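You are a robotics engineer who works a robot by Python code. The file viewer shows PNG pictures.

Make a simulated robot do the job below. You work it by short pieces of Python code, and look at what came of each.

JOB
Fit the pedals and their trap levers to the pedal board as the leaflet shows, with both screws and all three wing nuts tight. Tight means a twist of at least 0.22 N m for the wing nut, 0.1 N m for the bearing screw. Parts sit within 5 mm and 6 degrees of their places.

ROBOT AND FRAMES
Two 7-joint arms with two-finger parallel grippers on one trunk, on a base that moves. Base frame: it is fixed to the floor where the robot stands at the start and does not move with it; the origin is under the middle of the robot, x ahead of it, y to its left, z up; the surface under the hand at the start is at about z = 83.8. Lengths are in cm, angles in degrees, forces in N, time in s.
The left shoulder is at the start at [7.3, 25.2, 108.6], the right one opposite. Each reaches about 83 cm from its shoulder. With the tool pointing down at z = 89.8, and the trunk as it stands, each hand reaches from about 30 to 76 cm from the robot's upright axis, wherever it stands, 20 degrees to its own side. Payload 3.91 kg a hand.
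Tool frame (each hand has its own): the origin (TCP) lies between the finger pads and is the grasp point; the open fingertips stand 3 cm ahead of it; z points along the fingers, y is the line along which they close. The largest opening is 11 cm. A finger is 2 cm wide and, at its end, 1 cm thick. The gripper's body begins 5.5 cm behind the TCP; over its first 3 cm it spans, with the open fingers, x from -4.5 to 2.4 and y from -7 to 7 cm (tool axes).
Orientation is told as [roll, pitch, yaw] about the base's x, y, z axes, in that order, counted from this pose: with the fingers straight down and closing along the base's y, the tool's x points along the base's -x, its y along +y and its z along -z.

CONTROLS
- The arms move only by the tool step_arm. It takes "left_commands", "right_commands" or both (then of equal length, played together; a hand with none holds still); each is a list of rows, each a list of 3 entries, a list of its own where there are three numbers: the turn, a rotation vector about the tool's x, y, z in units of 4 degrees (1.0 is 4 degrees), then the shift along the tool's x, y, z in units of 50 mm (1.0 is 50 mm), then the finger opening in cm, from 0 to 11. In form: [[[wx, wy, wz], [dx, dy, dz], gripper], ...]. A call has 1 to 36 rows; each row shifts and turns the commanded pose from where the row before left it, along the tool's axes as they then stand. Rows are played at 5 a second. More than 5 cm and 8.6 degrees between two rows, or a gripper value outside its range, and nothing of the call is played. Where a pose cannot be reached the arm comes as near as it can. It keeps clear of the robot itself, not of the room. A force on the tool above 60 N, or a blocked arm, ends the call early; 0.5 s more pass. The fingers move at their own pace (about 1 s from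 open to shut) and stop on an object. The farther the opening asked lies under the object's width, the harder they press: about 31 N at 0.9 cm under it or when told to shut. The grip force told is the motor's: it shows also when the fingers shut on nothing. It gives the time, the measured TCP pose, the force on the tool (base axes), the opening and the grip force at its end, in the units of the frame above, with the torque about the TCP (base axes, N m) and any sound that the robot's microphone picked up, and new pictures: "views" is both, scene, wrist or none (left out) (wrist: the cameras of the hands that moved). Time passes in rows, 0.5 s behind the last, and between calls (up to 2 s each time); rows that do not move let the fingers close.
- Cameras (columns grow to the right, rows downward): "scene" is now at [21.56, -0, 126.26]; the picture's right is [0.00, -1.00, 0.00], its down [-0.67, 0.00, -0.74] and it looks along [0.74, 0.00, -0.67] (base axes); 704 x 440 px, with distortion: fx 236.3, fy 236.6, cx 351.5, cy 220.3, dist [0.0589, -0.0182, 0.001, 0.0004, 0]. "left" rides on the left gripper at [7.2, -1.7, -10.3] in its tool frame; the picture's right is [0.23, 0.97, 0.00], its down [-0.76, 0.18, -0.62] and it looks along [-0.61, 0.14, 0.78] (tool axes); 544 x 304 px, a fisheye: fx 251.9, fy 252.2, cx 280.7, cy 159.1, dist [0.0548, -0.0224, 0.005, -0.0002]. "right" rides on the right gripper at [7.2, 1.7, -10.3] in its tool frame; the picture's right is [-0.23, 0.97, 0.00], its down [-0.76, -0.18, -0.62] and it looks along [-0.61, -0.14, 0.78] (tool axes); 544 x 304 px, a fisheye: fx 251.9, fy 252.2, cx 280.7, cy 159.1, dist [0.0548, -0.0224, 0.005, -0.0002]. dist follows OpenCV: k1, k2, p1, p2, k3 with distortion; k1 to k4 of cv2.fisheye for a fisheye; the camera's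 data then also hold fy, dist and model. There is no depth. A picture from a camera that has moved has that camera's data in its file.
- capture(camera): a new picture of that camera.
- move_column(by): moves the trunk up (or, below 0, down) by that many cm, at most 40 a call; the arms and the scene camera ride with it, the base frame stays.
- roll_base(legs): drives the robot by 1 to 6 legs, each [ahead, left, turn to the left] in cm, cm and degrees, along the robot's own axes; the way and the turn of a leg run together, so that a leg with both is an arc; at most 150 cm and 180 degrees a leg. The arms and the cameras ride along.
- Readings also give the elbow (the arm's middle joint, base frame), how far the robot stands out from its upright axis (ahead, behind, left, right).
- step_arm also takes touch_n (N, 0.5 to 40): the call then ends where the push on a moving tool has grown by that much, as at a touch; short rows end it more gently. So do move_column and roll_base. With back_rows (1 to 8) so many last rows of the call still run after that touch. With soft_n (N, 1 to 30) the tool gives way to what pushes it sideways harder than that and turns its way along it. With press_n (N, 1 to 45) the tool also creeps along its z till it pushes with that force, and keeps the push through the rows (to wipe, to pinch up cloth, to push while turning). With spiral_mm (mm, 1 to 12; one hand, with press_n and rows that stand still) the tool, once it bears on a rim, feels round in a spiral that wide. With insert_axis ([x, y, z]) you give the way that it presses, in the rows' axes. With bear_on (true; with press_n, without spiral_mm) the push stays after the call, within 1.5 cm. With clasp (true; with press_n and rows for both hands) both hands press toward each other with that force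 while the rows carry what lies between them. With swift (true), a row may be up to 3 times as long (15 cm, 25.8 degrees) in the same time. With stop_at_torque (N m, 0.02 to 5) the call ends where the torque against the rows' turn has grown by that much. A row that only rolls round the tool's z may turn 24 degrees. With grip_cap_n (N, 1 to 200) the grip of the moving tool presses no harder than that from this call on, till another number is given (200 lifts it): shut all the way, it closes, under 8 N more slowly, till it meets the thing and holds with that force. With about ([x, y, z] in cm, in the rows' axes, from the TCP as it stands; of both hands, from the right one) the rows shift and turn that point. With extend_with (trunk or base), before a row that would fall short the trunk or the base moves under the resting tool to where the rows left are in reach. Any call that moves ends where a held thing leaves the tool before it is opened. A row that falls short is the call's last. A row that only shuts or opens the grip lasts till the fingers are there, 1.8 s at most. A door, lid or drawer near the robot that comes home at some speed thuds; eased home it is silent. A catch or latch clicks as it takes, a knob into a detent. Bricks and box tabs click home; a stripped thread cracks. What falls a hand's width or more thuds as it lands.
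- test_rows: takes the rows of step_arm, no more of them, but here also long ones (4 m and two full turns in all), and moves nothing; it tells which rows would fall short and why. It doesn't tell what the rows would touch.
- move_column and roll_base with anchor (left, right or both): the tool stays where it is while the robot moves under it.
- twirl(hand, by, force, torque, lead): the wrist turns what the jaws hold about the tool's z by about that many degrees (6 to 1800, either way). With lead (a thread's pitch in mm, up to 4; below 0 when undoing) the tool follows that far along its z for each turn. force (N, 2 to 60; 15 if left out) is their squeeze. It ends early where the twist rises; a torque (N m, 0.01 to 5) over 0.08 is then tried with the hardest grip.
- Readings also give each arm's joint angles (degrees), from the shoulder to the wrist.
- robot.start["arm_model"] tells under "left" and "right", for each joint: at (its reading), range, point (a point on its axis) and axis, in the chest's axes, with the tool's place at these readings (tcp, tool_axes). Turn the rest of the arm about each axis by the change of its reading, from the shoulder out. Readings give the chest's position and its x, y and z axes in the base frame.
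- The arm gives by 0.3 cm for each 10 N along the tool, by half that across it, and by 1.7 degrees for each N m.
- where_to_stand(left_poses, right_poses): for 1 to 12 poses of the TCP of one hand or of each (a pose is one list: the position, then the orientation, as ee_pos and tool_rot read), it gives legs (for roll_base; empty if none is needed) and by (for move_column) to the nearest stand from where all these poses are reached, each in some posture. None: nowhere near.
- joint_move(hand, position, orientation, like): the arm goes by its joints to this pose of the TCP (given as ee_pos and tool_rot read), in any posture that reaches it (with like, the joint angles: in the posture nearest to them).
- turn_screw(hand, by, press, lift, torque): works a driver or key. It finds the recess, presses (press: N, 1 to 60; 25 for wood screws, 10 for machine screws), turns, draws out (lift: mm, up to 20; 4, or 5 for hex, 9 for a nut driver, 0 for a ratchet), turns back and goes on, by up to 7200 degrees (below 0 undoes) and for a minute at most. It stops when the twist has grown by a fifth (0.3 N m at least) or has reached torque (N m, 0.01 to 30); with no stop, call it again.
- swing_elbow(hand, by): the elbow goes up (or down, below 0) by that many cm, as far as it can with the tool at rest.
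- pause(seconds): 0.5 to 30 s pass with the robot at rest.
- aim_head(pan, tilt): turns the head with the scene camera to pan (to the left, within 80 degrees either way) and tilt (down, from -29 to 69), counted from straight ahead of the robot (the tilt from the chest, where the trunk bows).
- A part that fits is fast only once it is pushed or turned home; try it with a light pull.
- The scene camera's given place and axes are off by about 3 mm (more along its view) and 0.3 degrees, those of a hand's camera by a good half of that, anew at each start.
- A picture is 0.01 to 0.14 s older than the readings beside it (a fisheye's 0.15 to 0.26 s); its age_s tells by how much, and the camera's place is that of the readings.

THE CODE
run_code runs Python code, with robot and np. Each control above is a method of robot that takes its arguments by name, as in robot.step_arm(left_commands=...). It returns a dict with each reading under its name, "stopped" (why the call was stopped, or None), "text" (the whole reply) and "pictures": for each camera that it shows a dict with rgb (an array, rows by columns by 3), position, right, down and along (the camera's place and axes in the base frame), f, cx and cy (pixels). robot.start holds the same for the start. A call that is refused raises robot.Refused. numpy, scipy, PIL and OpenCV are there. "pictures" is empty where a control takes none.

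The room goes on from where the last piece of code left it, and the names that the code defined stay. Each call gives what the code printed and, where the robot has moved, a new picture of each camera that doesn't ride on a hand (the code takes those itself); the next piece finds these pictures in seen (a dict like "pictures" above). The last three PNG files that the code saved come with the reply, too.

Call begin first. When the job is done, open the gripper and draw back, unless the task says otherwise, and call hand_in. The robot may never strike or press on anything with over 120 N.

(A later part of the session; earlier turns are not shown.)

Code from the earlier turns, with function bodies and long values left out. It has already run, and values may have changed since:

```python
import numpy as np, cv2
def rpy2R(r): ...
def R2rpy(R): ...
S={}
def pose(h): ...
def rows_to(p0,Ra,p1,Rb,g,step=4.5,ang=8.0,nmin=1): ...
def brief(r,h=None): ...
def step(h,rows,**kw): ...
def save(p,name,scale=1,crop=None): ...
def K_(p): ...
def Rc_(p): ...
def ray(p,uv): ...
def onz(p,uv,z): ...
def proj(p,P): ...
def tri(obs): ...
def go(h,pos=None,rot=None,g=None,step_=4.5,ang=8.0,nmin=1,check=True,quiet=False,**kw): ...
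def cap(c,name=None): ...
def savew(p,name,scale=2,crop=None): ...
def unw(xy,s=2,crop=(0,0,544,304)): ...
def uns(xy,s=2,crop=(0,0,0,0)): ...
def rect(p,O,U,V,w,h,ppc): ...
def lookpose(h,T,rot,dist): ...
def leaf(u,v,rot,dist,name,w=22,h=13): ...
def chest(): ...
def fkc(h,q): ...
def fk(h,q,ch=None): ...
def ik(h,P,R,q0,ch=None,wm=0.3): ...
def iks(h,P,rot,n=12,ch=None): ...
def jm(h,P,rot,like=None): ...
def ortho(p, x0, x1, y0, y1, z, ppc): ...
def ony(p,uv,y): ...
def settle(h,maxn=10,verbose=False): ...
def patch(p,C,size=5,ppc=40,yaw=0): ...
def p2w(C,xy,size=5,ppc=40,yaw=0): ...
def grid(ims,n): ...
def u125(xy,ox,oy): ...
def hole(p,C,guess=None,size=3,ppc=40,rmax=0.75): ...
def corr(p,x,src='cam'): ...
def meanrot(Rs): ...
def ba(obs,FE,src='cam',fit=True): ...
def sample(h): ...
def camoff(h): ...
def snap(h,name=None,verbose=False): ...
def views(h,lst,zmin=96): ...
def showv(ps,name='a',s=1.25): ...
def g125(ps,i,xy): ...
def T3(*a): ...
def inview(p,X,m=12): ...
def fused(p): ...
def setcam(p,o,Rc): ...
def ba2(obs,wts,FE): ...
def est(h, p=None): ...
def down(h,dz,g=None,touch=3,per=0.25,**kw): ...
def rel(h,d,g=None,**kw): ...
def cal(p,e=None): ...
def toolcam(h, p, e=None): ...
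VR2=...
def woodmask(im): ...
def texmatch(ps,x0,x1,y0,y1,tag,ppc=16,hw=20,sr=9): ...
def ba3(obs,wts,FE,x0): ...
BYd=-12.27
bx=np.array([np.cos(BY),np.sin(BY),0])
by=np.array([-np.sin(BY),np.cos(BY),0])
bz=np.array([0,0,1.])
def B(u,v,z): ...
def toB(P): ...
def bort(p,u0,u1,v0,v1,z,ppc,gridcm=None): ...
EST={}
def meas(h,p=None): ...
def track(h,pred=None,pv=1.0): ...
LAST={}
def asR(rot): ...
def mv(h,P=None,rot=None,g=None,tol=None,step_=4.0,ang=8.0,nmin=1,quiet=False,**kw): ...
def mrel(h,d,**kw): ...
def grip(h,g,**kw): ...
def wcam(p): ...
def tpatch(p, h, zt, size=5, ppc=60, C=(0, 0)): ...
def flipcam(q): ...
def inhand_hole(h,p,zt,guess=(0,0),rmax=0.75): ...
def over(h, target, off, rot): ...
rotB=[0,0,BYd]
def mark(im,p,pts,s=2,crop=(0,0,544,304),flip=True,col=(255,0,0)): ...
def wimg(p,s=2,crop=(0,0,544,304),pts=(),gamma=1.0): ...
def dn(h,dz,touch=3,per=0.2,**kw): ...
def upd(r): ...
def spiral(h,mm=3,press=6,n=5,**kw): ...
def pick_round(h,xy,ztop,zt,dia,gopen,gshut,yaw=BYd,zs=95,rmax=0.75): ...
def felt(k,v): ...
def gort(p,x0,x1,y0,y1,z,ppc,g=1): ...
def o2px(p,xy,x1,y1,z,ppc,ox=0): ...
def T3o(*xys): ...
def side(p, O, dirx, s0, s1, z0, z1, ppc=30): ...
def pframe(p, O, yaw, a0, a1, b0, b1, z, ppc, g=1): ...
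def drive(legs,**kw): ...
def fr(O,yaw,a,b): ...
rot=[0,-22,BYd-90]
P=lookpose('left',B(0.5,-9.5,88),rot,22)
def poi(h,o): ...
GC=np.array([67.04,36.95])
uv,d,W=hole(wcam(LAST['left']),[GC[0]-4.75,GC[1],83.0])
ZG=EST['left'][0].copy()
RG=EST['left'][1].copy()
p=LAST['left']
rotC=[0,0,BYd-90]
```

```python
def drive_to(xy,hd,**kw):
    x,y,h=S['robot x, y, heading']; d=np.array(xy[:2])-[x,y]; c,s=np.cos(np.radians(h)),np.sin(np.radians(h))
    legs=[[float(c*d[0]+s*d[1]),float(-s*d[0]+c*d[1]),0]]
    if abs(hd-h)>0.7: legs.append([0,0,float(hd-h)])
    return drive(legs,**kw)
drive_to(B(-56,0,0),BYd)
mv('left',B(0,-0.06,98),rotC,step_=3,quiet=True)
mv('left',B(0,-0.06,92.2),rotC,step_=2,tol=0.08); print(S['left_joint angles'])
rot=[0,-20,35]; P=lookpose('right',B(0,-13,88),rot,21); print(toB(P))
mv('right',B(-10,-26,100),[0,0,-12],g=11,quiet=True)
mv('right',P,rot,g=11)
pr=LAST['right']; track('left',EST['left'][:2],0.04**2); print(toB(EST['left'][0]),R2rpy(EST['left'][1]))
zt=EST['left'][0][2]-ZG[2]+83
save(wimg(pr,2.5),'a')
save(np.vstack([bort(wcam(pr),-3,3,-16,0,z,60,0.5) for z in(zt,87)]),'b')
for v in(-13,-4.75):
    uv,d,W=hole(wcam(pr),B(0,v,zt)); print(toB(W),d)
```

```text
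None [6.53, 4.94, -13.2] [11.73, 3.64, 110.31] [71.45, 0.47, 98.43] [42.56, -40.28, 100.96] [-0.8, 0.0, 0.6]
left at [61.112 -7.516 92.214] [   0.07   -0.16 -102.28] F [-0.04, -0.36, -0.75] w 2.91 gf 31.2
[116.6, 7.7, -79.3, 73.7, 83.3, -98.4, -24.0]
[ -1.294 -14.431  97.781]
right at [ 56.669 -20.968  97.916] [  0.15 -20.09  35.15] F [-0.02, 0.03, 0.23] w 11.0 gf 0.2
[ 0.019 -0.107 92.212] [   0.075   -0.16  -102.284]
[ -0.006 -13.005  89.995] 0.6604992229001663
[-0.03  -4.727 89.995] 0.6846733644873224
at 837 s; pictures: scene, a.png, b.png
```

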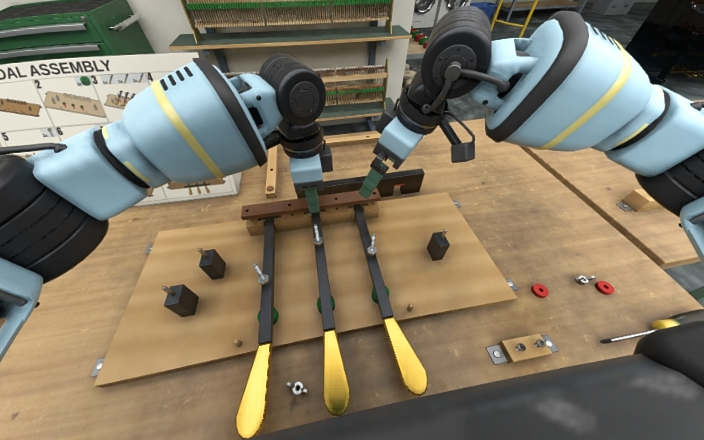

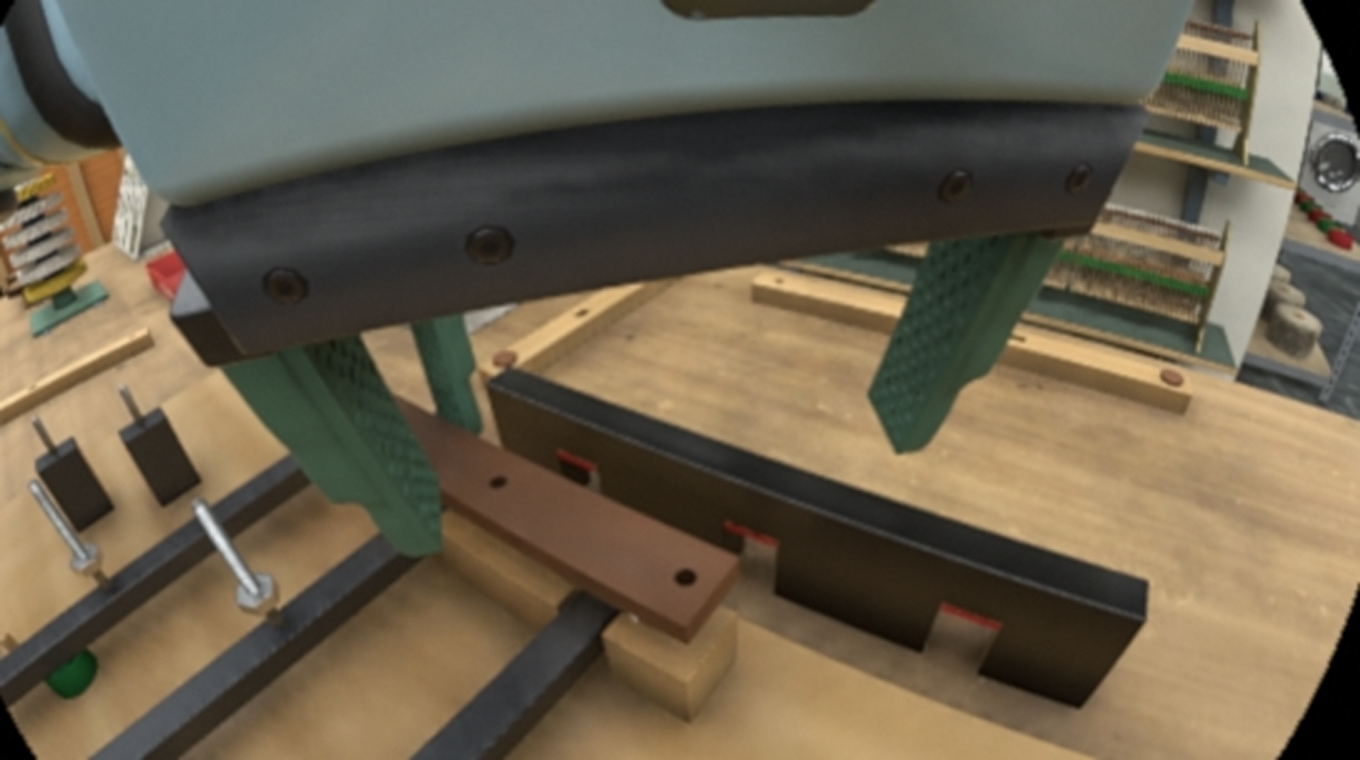

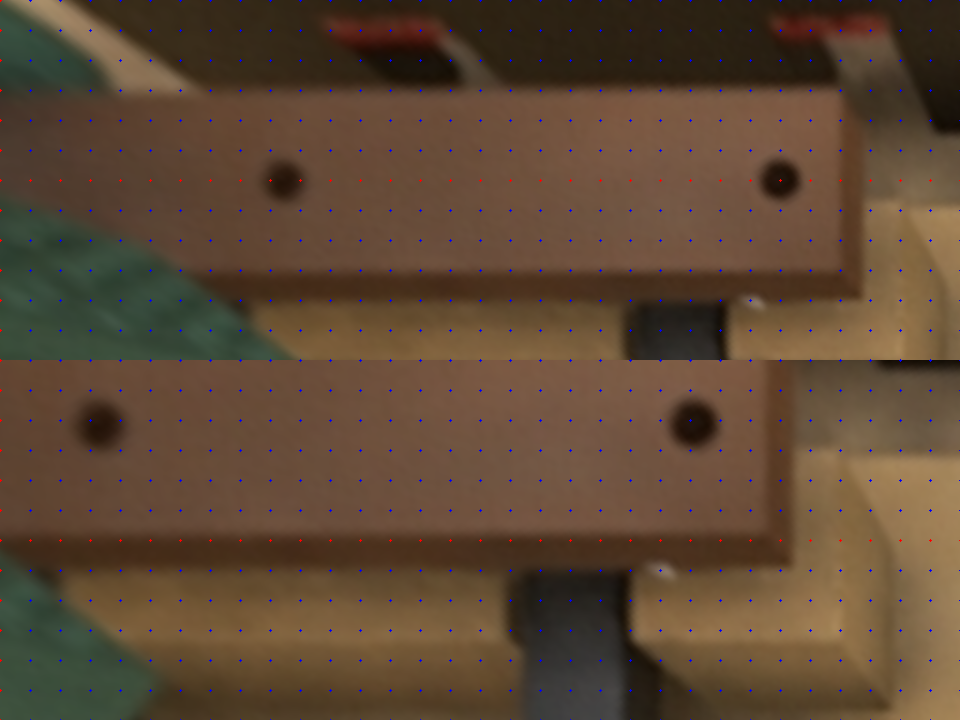

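```python
mrel('left',-0.03*bx+0.03*by-0.8*bz,step_=0.4)
dn('left',1.4,touch=3,per=0.08); print('expected',ZG[2]+5)
pr=snap('right'); zt=EST['left'][0][2]-ZG[2]+83
save(wimg(pr,2.5),'a'); save(wimg(LAST['left'],2),'b')
for v in(-13,-4.75):
    uv,d,W=hole(wcam(pr),B(0,v,zt)); print(toB(W),d)
```

```text
left at [61.177 -7.464 91.463] [   0.1    -0.13 -102.29] F [0.48, 0.66, -0.34] w 2.91 gf 30.6
left at [61.168 -7.397 90.275] [  -0.13   -0.13 -102.27] F [-2.39, 1.07, -0.03] M [0.09, 0.08, 0.0] w 2.91 TOUCH
expected 90.21742253107121
[  0.035 -12.924  88.058] 0.5891865907454319
[-0.026 -4.704 88.058] 0.6863486807713961
at 848 s; pictures: scene, a.png, b.png
```

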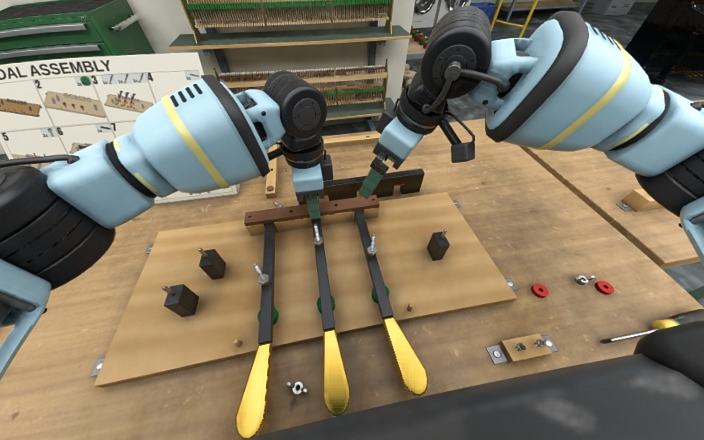

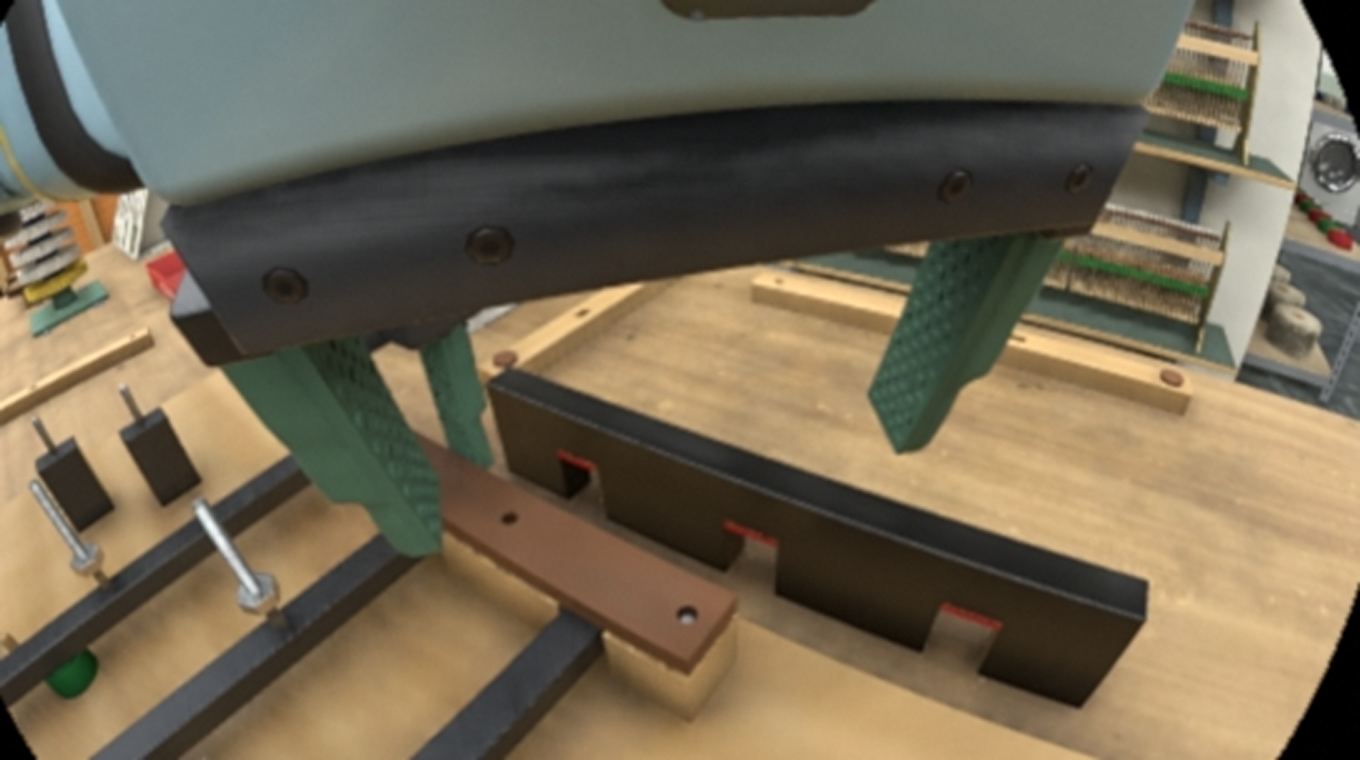

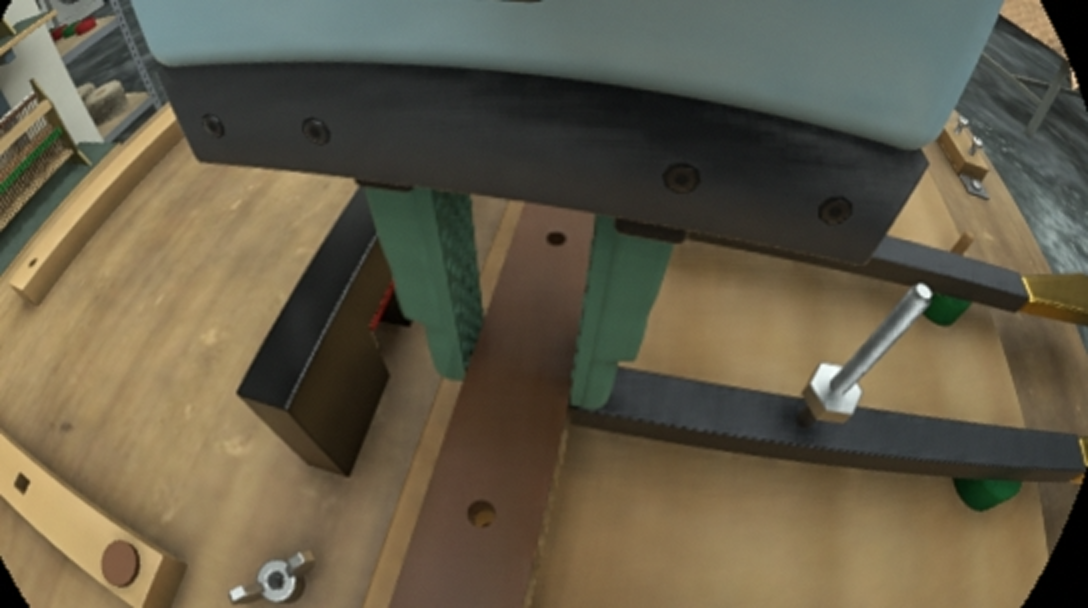

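```python
grip('left',4.6); mrel('left',[0,0,8],step_=2,quiet=True)
mv('left',B(-1,10,99),[0,0,BYd-90],g=9,quiet=True); pl=LAST['left']
mv('left',B(-12,36,102),[0,0,-50],quiet=True)
mv('right',B(-2,-4,98),[0,-5,BYd],quiet=True); pr=LAST['right']
save(np.vstack([bort(wcam(p),-3,3,-16,16,88,42,1) for p in (pl,pr)]),'a')
for p in(pl,pr):
  for v in(-4.75,4.75):
    uv,d,W=hole(wcam(p),B(0,v,88)); print(toB(W),d)
mv('right',B(-18,-34,100),[0,0,-102],quiet=True)
print(S['right_joint angles'])
```

```text
grip 4.6 0.0 [-0.06, -0.18, -0.01] None
[ 0.009 -4.701 88.   ] 0.6779503922871752
[ 0.051  4.784 88.   ] 0.6626516239363873
[ 0.092 -4.751 88.   ] 0.664204508401445
[ 0.112  4.782 88.   ] 0.6524373603082949
[123.1, 74.2, -74.7, 127.0, -77.7, 104.0, -36.4]
at 870 s; pictures: scene, a.png
```

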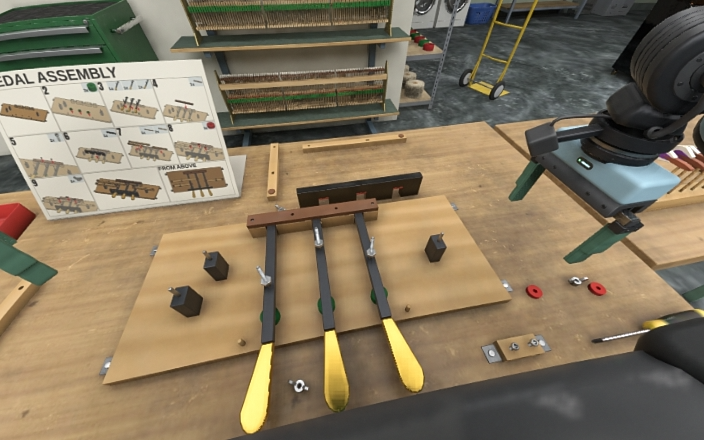

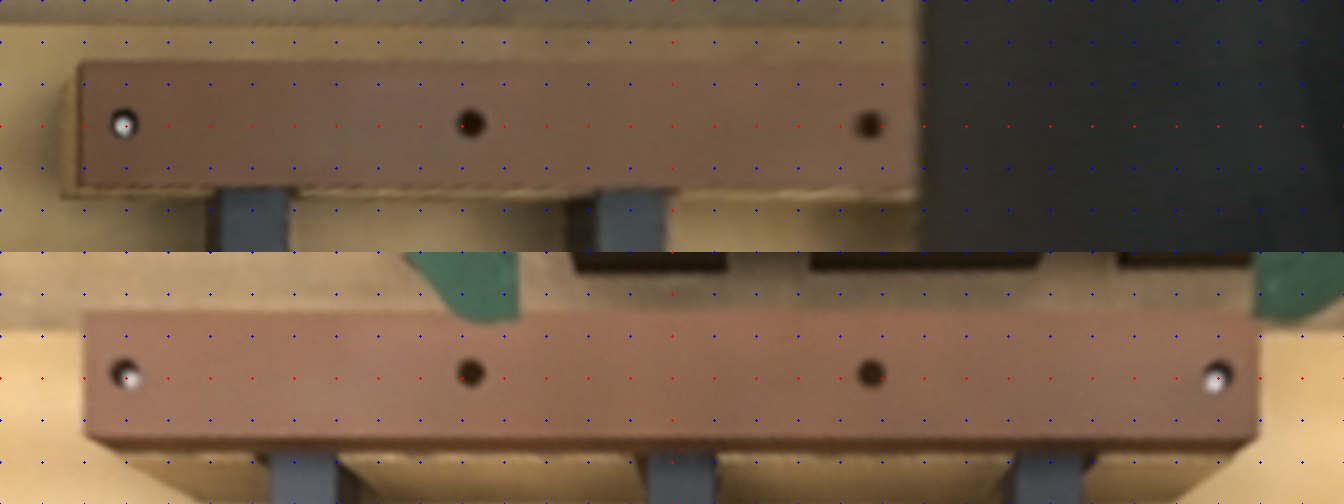

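```python
r=upd(robot.move_column(by=10)); EST.clear(); print(r['text'])
print(toB(np.array(S['chest position'])), [toB(fk(h,S[h+'_joint angles'])[2][1]) for h in('left','right')])
r=upd(robot.aim_head(pan=0,tilt=58))
```

```text
time_s: 871.8
left_ee_pos: [57.16, 30.09, 111.8]
left_tool_rot: [0.3, -0.3, -49.8]
left_force: [-0.5, 0.1, 0.0]
left_moment: [-0.02, -0.01, 0.01]
left_grip_width: 9.01
left_grasp_force: 0.2
left_joint angles: [94.0, 62.1, -52.5, 109.2, 91.1, -114.9, 8.2]
left_elbow: [39.6, 52.26, 117.56]
right_ee_pos: [36.24, -36.92, 109.75]
right_tool_rot: [-0.2, 0.3, -102.1]
right_force: [-0.8, 0.8, 0.0]
right_moment: [-0.01, -0.03, 0.05]
right_grip_width: 11.0
right_grasp_force: 0.1
right_joint angles: [86.8, 66.3, -47.5, 121.7, -85.4, 113.2, -37.6]
right_elbow: [12.96, -52.62, 116.75]
trunk travel left (down, up): [-46.1, 5.4]
robot x, y, heading: [6.53, 4.93, -13.2]
stands out: [48.9, 28.0, 61.3, 62.5]
chest position: [8.81, 4.25, 121.13]
chest axes: [[0.9215, -0.2136, -0.3243], [0.2258, 0.9742, 0.0], [0.316, -0.0732, 0.9459]]
head pan, tilt: [-10.1, 50.0]
[-53.598   0.286 121.13 ] [array([-51.363,  25.458, 120.481]), array([-52.049, -24.939, 120.481])]
at 873 s; pictures: scene
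```

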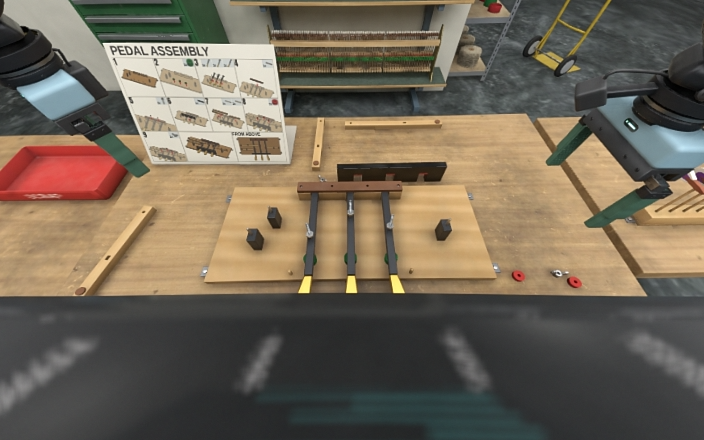

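```python
r=upd(robot.aim_head(pan=0,tilt=45))
SC0=np.array([23.5,-30,86.0])
VS=[]
for P,rot in [([24,-32,95],[0,-5,-102]),([24.5,-31,93],[0,0,-150]),([24,-30,92.5],[0,0,-192])]:
    try:
        mv('right',P,rot,g=9,quiet=True); VS.append(LAST['right']); print(S['right_joint angles'])
    except RuntimeError as e: print(e)
save(np.vstack([wimg(p,3,(80,0,480,130)) for p in VS]),'a')
```

```text
NOT MOVED: right hand would fall short: row 4, 5 (row 4: joint 4 at its end (1 is at the shoulder); short by 1.1 cm and 0.0 degrees; the last pose is in reach with the trunk moved by 5.0 cm; with extend_with the robot looks for a place from which the rows are in reach)
NOT MOVED: right hand would fall short: row 6 (row 6: joint 4 at its end (1 is at the shoulder); short by 3.6 cm and 8.0 degrees; the last pose is in reach with the trunk moved by 5.0 cm; with extend_with the robot looks for a place from which the rows are in reach)
NOT MOVED: right hand would fall short: row 9, 10, 11, 12 (row 9: joint 4 at its end (1 is at the shoulder); short by 0.5 cm and 1.0 degrees; the last pose is in reach with the trunk moved by 5.0 cm; with extend_with the robot looks for a place from which the rows are in reach)
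Traceback (most recent call last):
  File "code79", line 9, in <module>
    save(np.vstack([wimg(p,3,(80,0,480,130)) for p in VS]),'a')
         ~~~~~~~~~^^^^^^^^^^^^^^^^^^^^^^^^^^^^^^^^^^^^^^^^
ValueError: need at least one array to concatenate
at 875 s; pictures: scene
```

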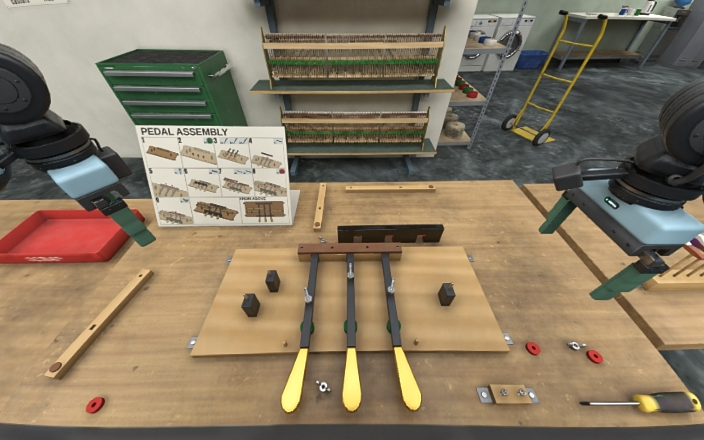

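```python
sc=seen['scene']; print([onz(sc,uv,86) for uv in [(504,392),(523,393)]])
drive_to(B(-57.5,8,0),BYd)
VS=[]
for P,rot in [([24,-32,94],[0,0,-102]),([24.5,-31,93],[0,0,-150]),([24,-30,92.5],[0,0,-192])]:
    try:
        mv('right',P,rot,g=9,quiet=True); VS.append(LAST['right']); print(S['right_joint angles'])
    except RuntimeError as e: print(e)
save(np.vstack([wimg(p,3,(80,0,480,130)) for p in VS]),'a')
```

```text
[array([ 24.677, -27.276,  86.   ]), array([ 23.862, -30.445,  86.   ])]
None [6.64, 12.39, -12.0] [8.75, 12.0, 121.1] [56.61, 38.64, 112.03] [37.05, -28.77, 109.92] [0.6, -0.1, -1.0]
[62.8, 98.9, -64.4, 139.3, -101.2, 71.9, -46.6]
[61.1, 94.8, -63.9, 140.7, -105.2, 73.9, 7.3]
[59.5, 94.8, -64.1, 142.1, -106.7, 72.9, 50.5]
at 889 s; pictures: scene, a.png
```

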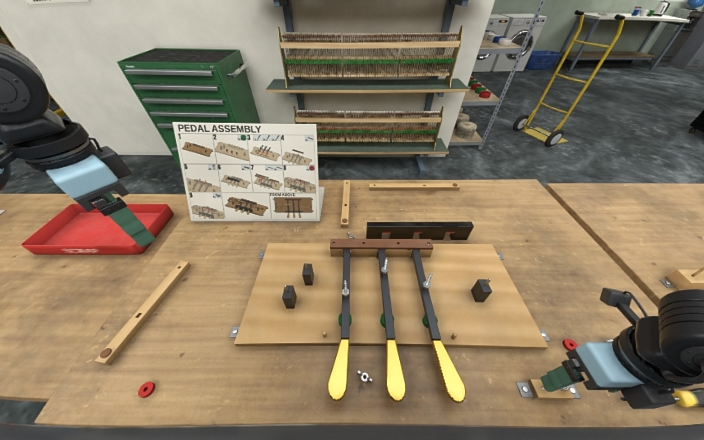

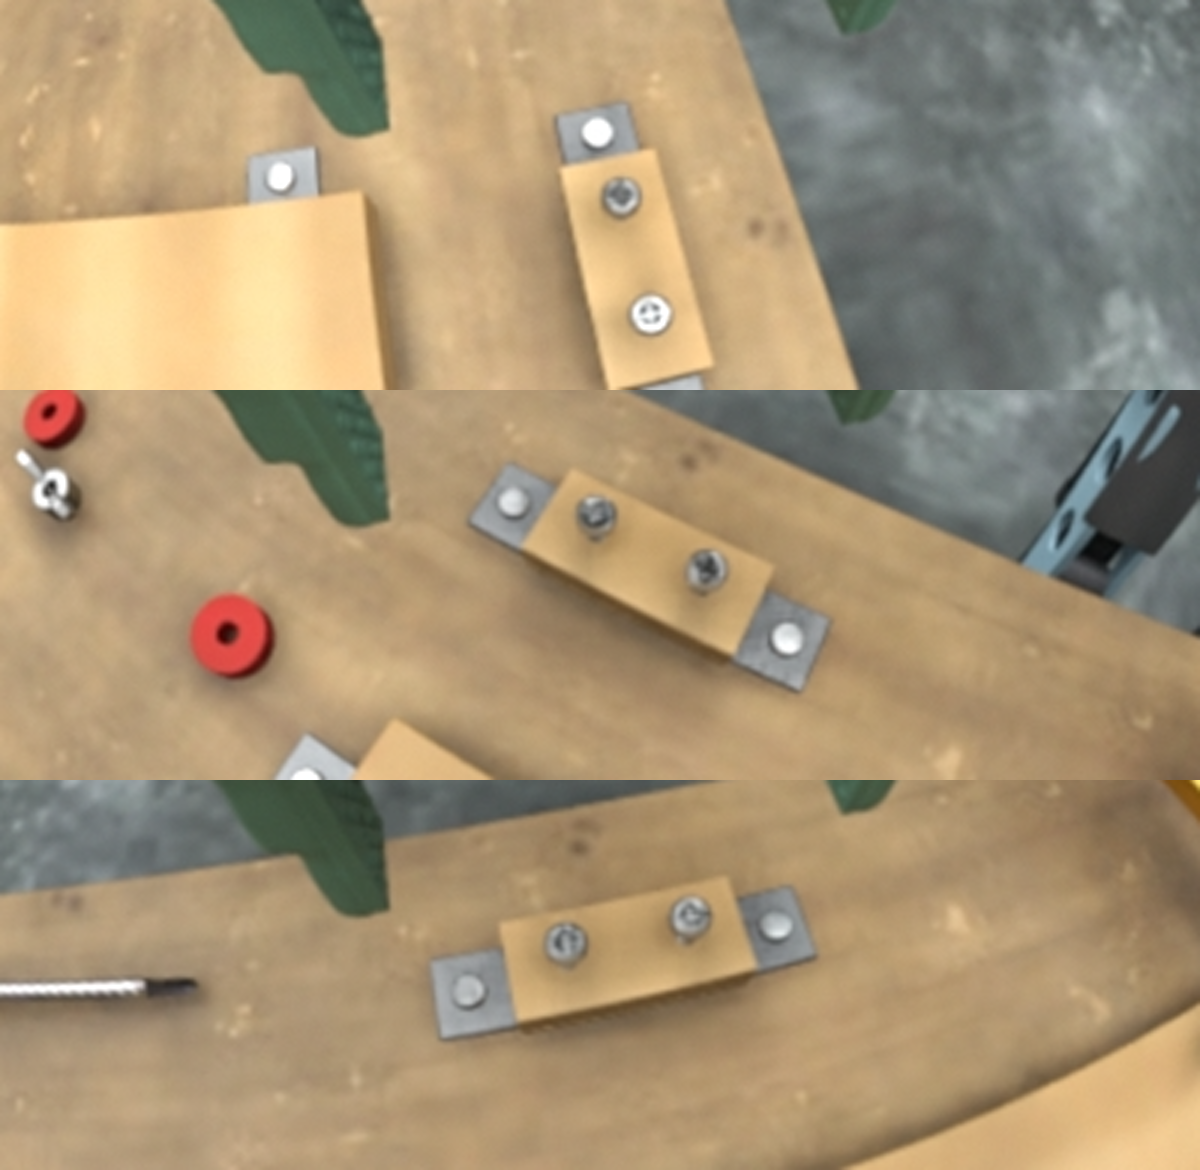

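```python
cr=(80,0,480,130)
def TS(*xys): return T3(*[(wcam(VS[i]),unw((xy[0],xy[1]-390*i),3,cr)) for i,xy in enumerate(xys) if xy])
sR=TS((621,195),(596,513),(566,942)); sL=TS((651,314),(706,568),(691,915))
TS((561,168),(524,548),(517,1022)); TS((654,151),(573,470),(501,923));TS((712,366),(773,567),(728,877))
save(np.hstack([patch(wcam(p),s,3,80) for s in(sL,sR) for p in VS]),'a')
save(np.vstack([side(wcam(p),sL,-by,-4,7,81,88,70) for p in (VR2[1],VS[2])if 1]),'b')
```

```text
[ 24.192 -31.252  84.849] 0.8
[ 24.869 -28.114  84.812] 0.9
[ 25.158 -33.097  83.272] 0.7
[ 22.474 -32.467  83.337] 0.8
[ 23.92  -26.272  83.54 ] 0.9
at 889 s; pictures: a.png, b.png
```

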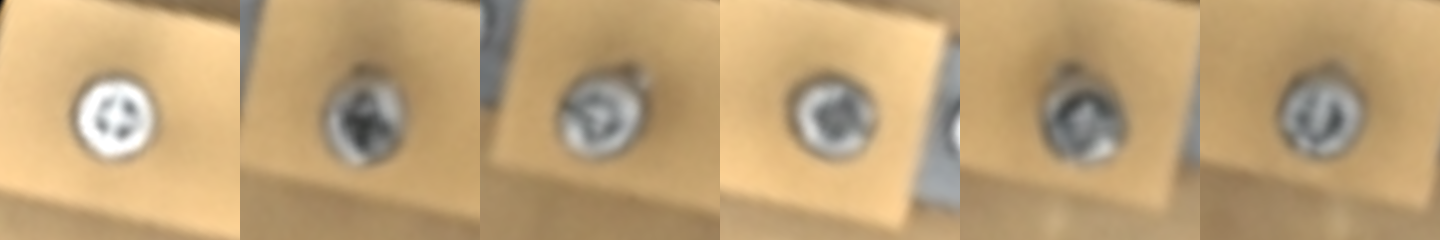

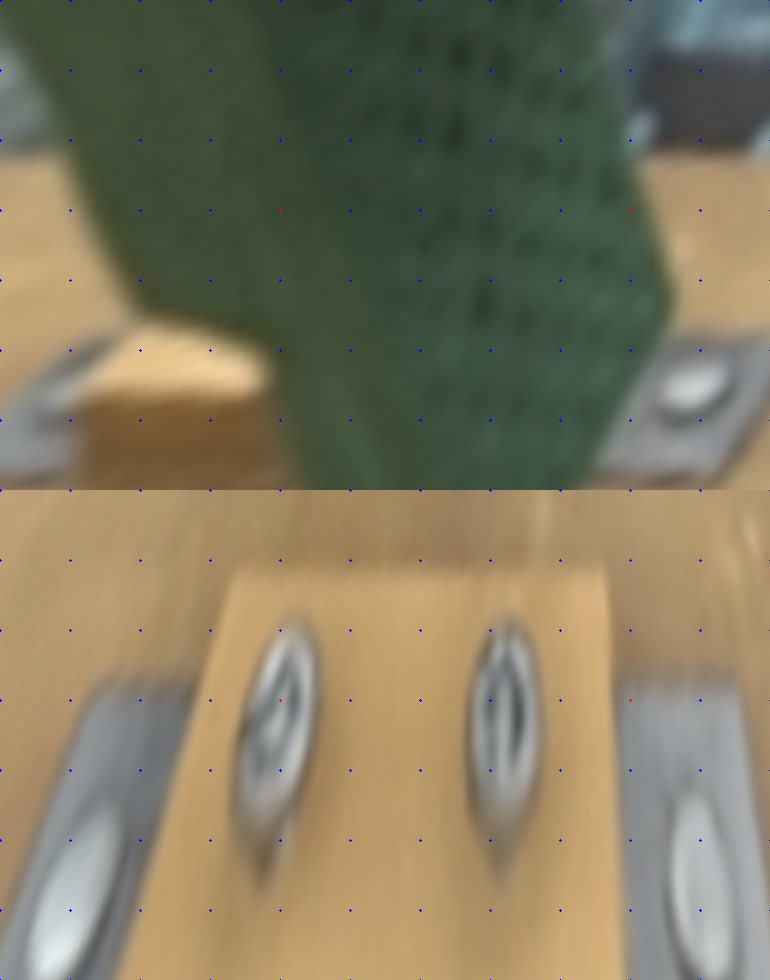

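```python
rotS=[0,0,BYd-90]
sL=np.array([24.88,-28.09,84.83]); sR=np.array([24.19,-31.24,84.83])
mv('right',[sL[0]+1,sL[1],92],rotS,g=3,quiet=True)
mv('right',[sL[0],sL[1],89.5],rotS,g=3,tol=0.08,quiet=True)
a=pframe(wcam(LAST['right']),sL,0,-1.5,1.5,-1.5,1.5,84.8,120,0.5)
mv('right',[sL[0],sL[1],87.15],rotS,g=3,tol=0.07,step_=1); print(S['right_joint angles'])
b=pframe(wcam(LAST['right']),sL,0,-1.5,1.5,-1.5,1.5,84.8,120,0.5)
save(np.hstack([a,b]),'a'); save(wimg(LAST['right'],5,(190,40,360,150)),'b')
```

```text
right at [ 24.877 -28.164  87.123] [   0.08    0.02 -102.15] F [0.0, 0.23, 0.03] w 2.97 gf 0.0
[51.1, 86.4, -64.1, 138.2, -117.0, 71.8, -34.5]
at 911 s; pictures: scene, a.png, b.png
```

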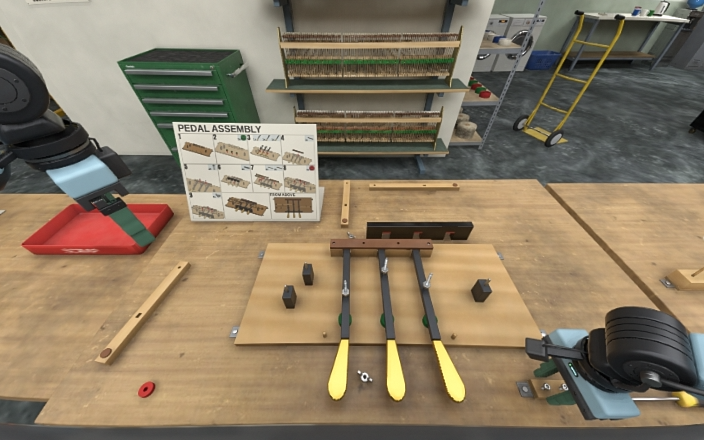

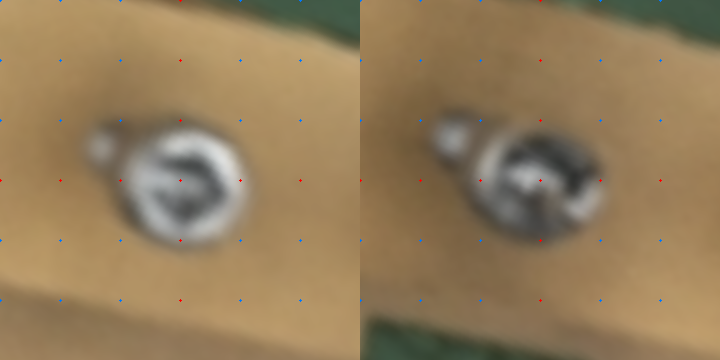

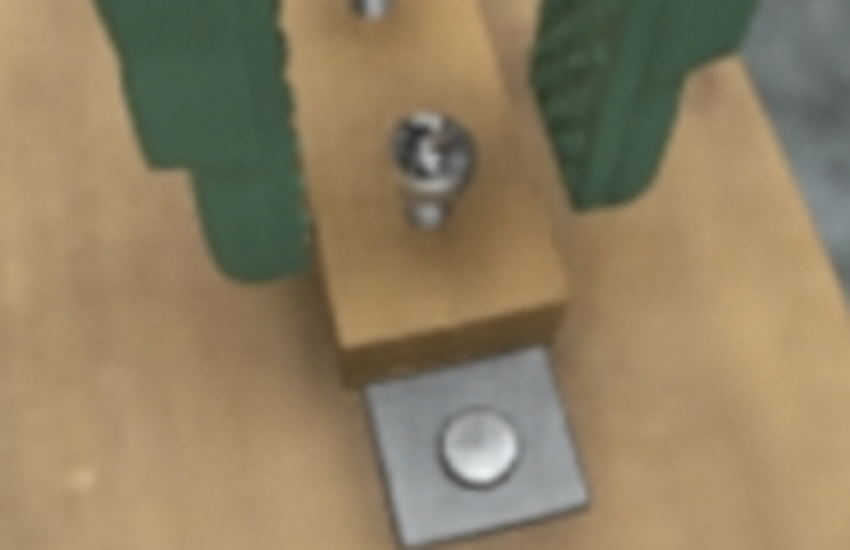

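```python
mrel('right',[-0.04,0.03,-0.05],quiet=True)
grip('right',1.6); grip('right',0); ZG=EST['right'][0].copy(); print(ZG)
a=wimg(LAST['right'],5,(210,30,340,150))
mrel('right',[0,0,2],step_=0.4); mrel('right',[0,0,3],step_=1)
b=wimg(LAST['right'],5,(210,30,340,150))
save(np.hstack([a,b]),'a')
def tside(p,h,y=0,x0=-2,x1=2,z0=0,z1=7,ppc=100):
    # plane x=0 of the tool frame: columns -y.. ; rows z
    q=toolcam(h,p); im=rect(q,[y,x1,z0],[0,-1,0],[0,0,1],x1-x0,z1-z0,ppc)
    for a in np.arange(np.ceil(x0),x1+.01,.5):
        for b in np.arange(np.ceil(z0),z1+.01,.5):
            cv2.circle(im,(int(round((x1-a)*ppc-.5)),int(round((b-z0)*ppc-.5))),1,(255,0,0) if abs(a)<.01 or b==3 else (0,120,255),-1)
    return im
save(tside(LAST['right'],'right'),'b')
```

```text
grip 1.6 0.1 [0.27, -0.08, -0.04] None
grip 1.0 31.1 [-0.12, -0.44, -0.07] None
[ 24.752 -28.255  87.13 ]
right at [ 24.787 -28.165  89.094] [   0.11   -0.03 -102.08] F [-0.39, 0.01, 0.04] w 1.0 gf 31.2
right at [ 24.86  -28.085  92.077] [   0.09   -0.   -102.06] F [-0.09, -0.09, 0.3] w 1.0 gf 31.2
at 926 s; pictures: scene, a.png, b.png
```

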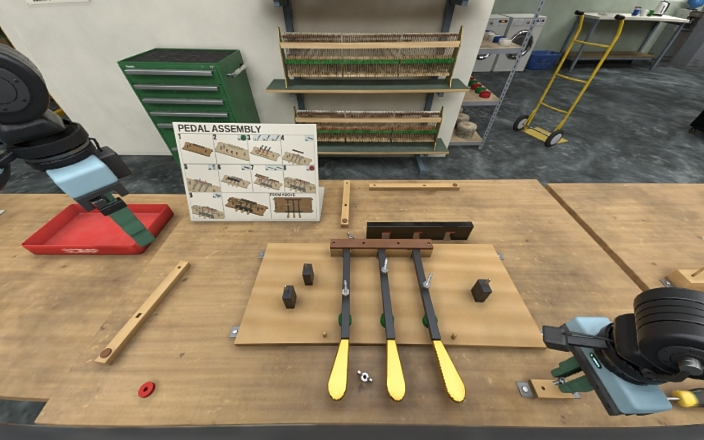

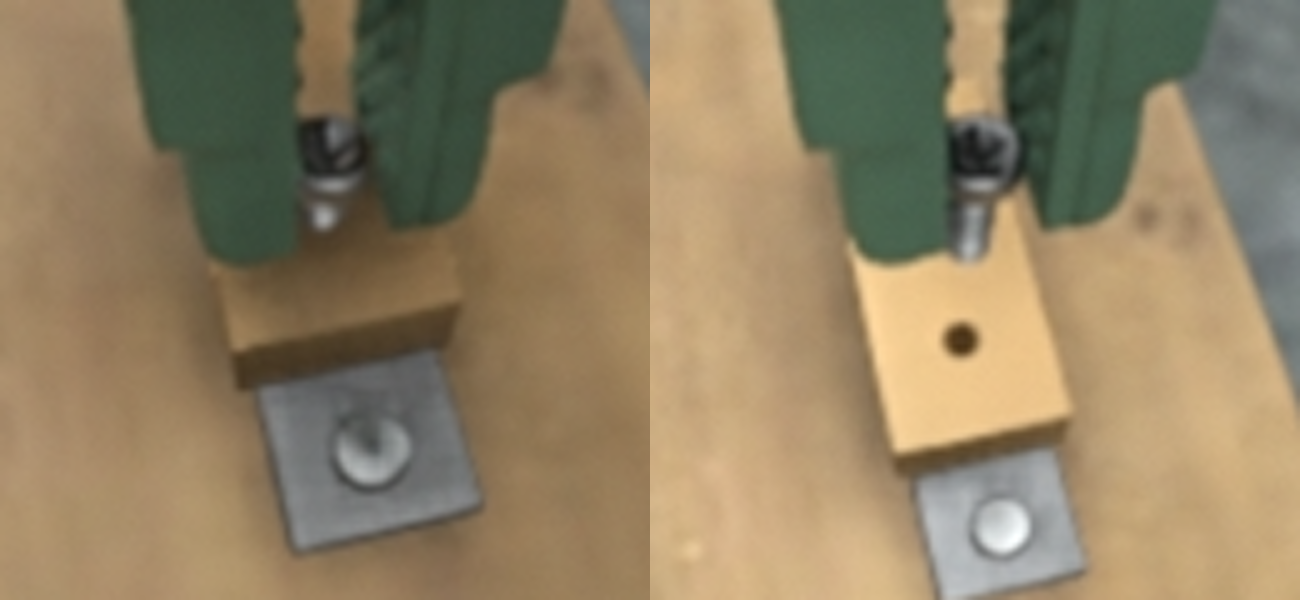

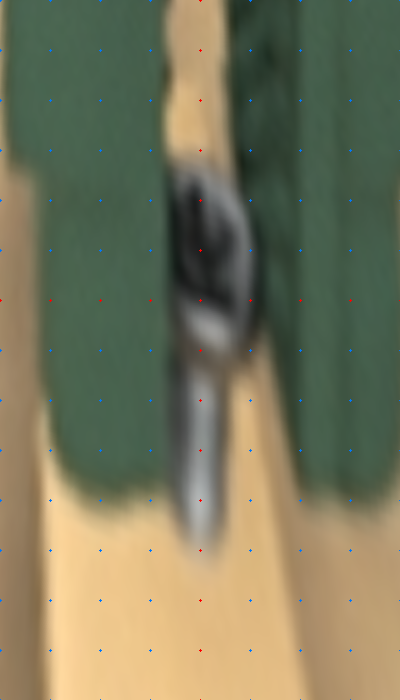

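```python
HL=B(0.04,4.77,88); HR=B(0.04,-4.74,88)
mv('right',[30,-28,101],rotS,quiet=True)
mv('right',HL+[0,0,13],rotB,quiet=True)
mv('right',HL+[0,0,5.9],rotB,tol=0.06,step_=2); print(S['right_joint angles'])
mv('left',B(-5,28,102),[0,-25,BYd-90],g=9,quiet=True)
mv('left',B(0,15,96),[0,-40,BYd-90],g=9)
pl=LAST['left']; track('right',EST['right'][:2],0.04**2); pr=LAST['right']
save(np.hstack([wimg(pl,5,(200,20,340,150),pts=[HL]),wimg(pr,5,(210,20,350,150),pts=[HL])]),'a')
save(np.hstack([side(wcam(pl),HL,bx,-2,2,86,93,100),side(wcam(pr),HL,-by,-2,2,86,93,100)]),'b')
```

```text
right at [62.163 -2.794 93.87 ] [ -0.24  -0.3  -12.28] F [-0.04, -0.13, -0.52] w 1.0 gf 30.9
[97.0, 7.2, -82.2, 61.7, -103.9, 89.7, -126.1]
left at [64.339  7.004 96.137] [  -0.06  -40.07 -102.34] F [-0.42, 0.05, -0.06] w 9.01 gf 0.0
at 955 s; pictures: scene, a.png, b.png
```

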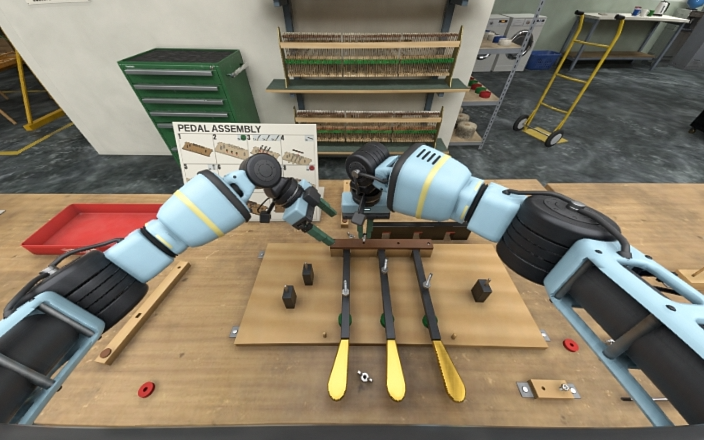

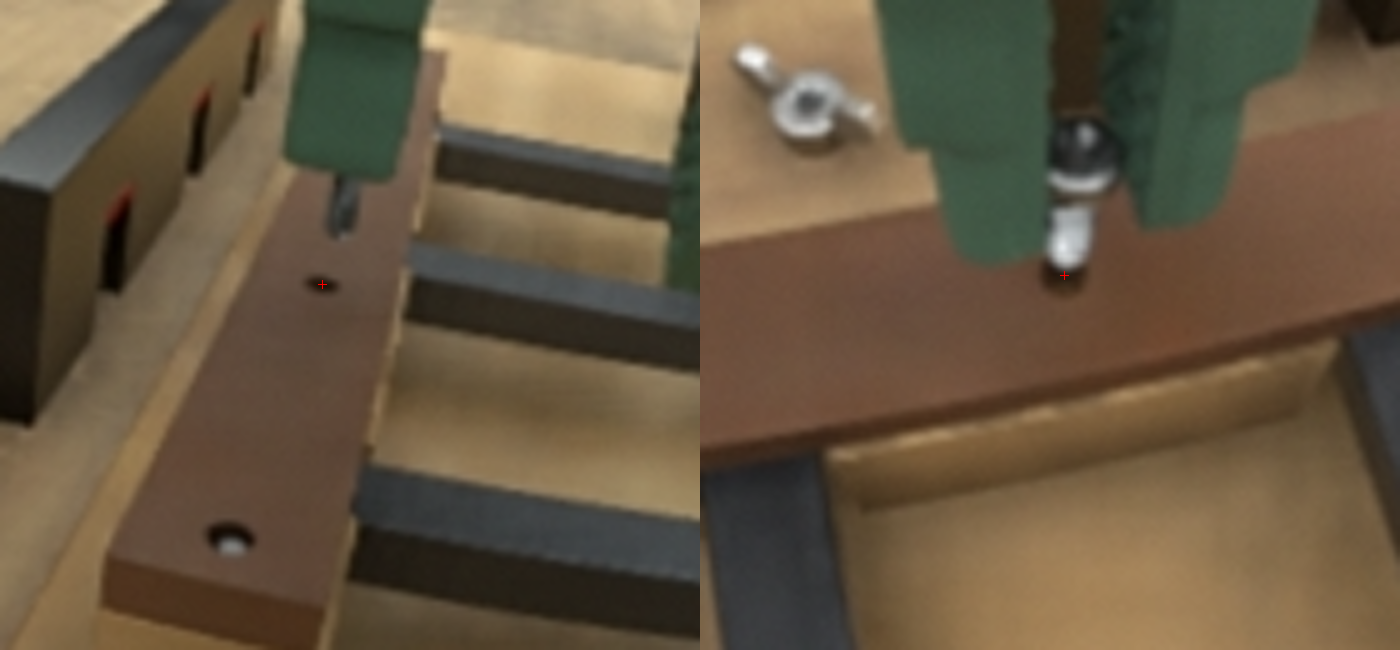

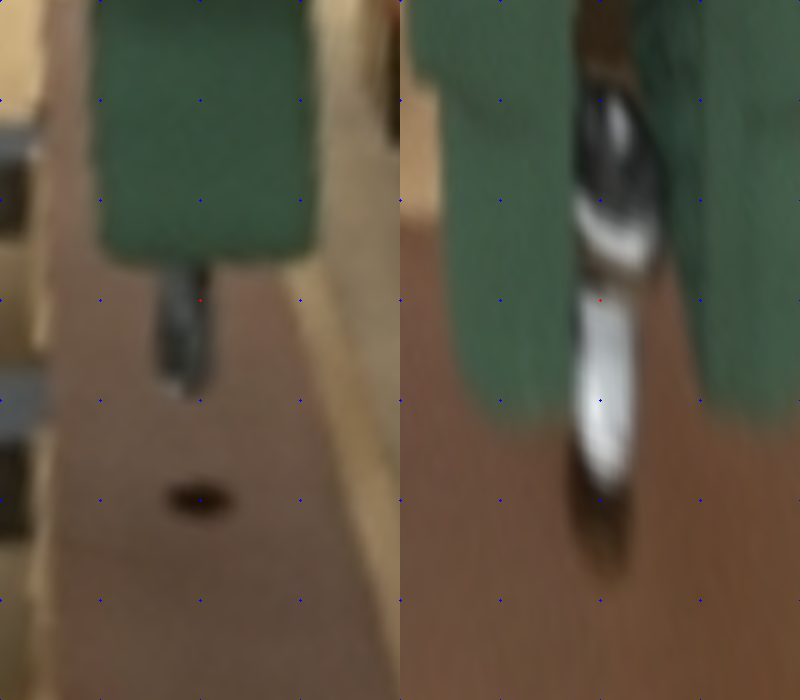

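```python
mrel('right',0.15*bx+0.03*by-0.7*bz,step_=0.4)
pl=snap('left'); pr=LAST['right']
a=np.hstack([side(wcam(pl),HL,bx,-2,2,86,92,100),side(wcam(pr),HL,-by,-2,2,86,92,100)])
save(a,'a')
```

```text
right at [62.255 -2.808 93.148] [ -0.28  -0.26 -12.19] F [0.13, 0.27, -0.5] w 1.0 gf 31.4
at 960 s; pictures: scene, a.png
```

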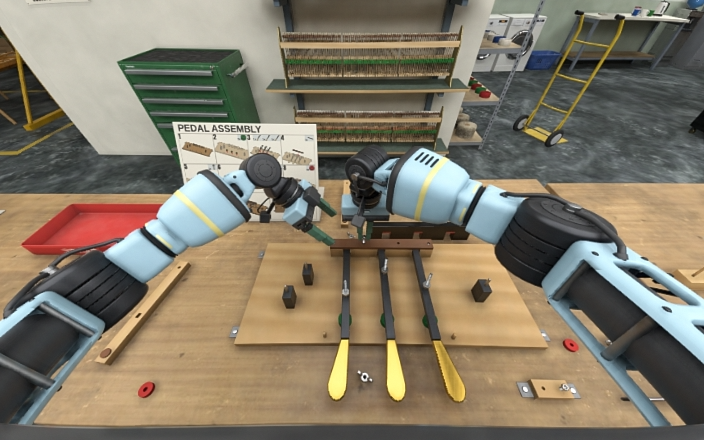

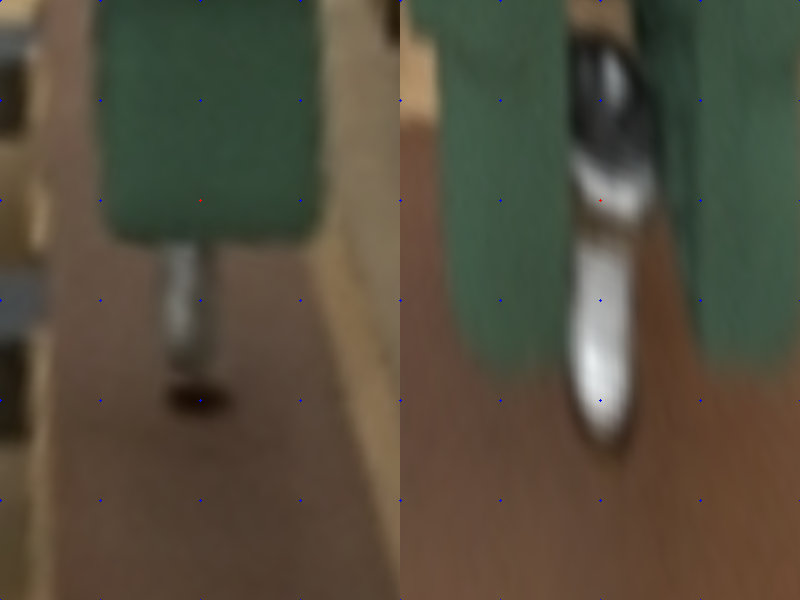

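```python
mrel('right',0.1*bx,quiet=True)
pl=snap('left'); a=side(wcam(pl),HL,bx,-2,2,86,92,100)
dn('right',1.7,touch=3,per=0.1)
pl=snap('left'); pr=LAST['right']
save(np.hstack([a,side(wcam(pl),HL,bx,-2,2,86,92,100),side(wcam(pr),HL,-by,-2,2,86,92,100)]),'a')
```

```text
right at [62.304 -2.831 91.473] [ -0.24  -0.18 -12.26] F [-1.4, 0.25, -0.65] M [0.03, 0.06, 0.01] w 1.0 free
at 970 s; pictures: scene, a.png
```

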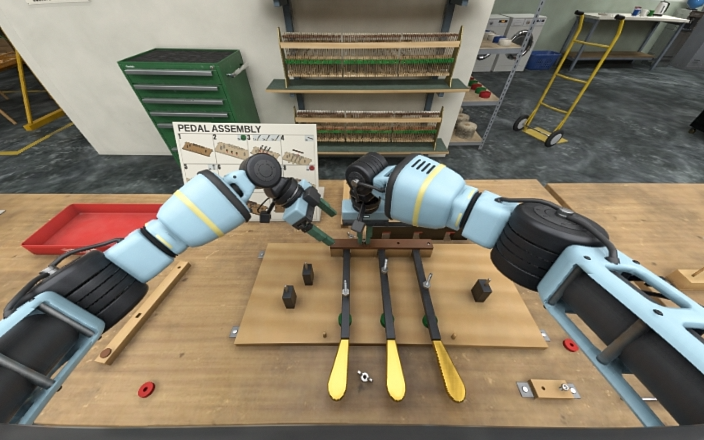

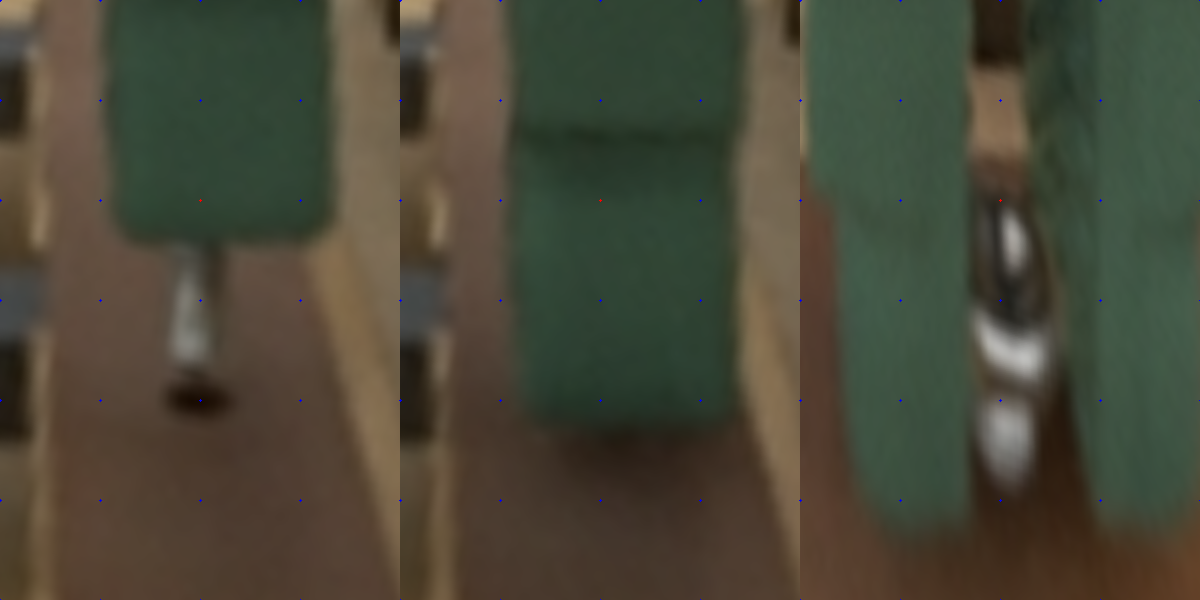

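```python
mrel('right',-0.05*bx,quiet=True)
dn('right',0.36,touch=3,per=0.04)
pl=snap('left'); pr=LAST['right']
save(np.hstack([wimg(pl,5,(200,20,340,150)),wimg(pr,5,(210,20,350,150))]),'a')
```

```text
right at [62.267 -2.815 91.147] [ -0.24  -0.29 -12.19] F [-0.1, 0.06, -0.05] M [-0.05, -0.02, 0.0] w 1.0 free
at 976 s; pictures: scene, a.png
```

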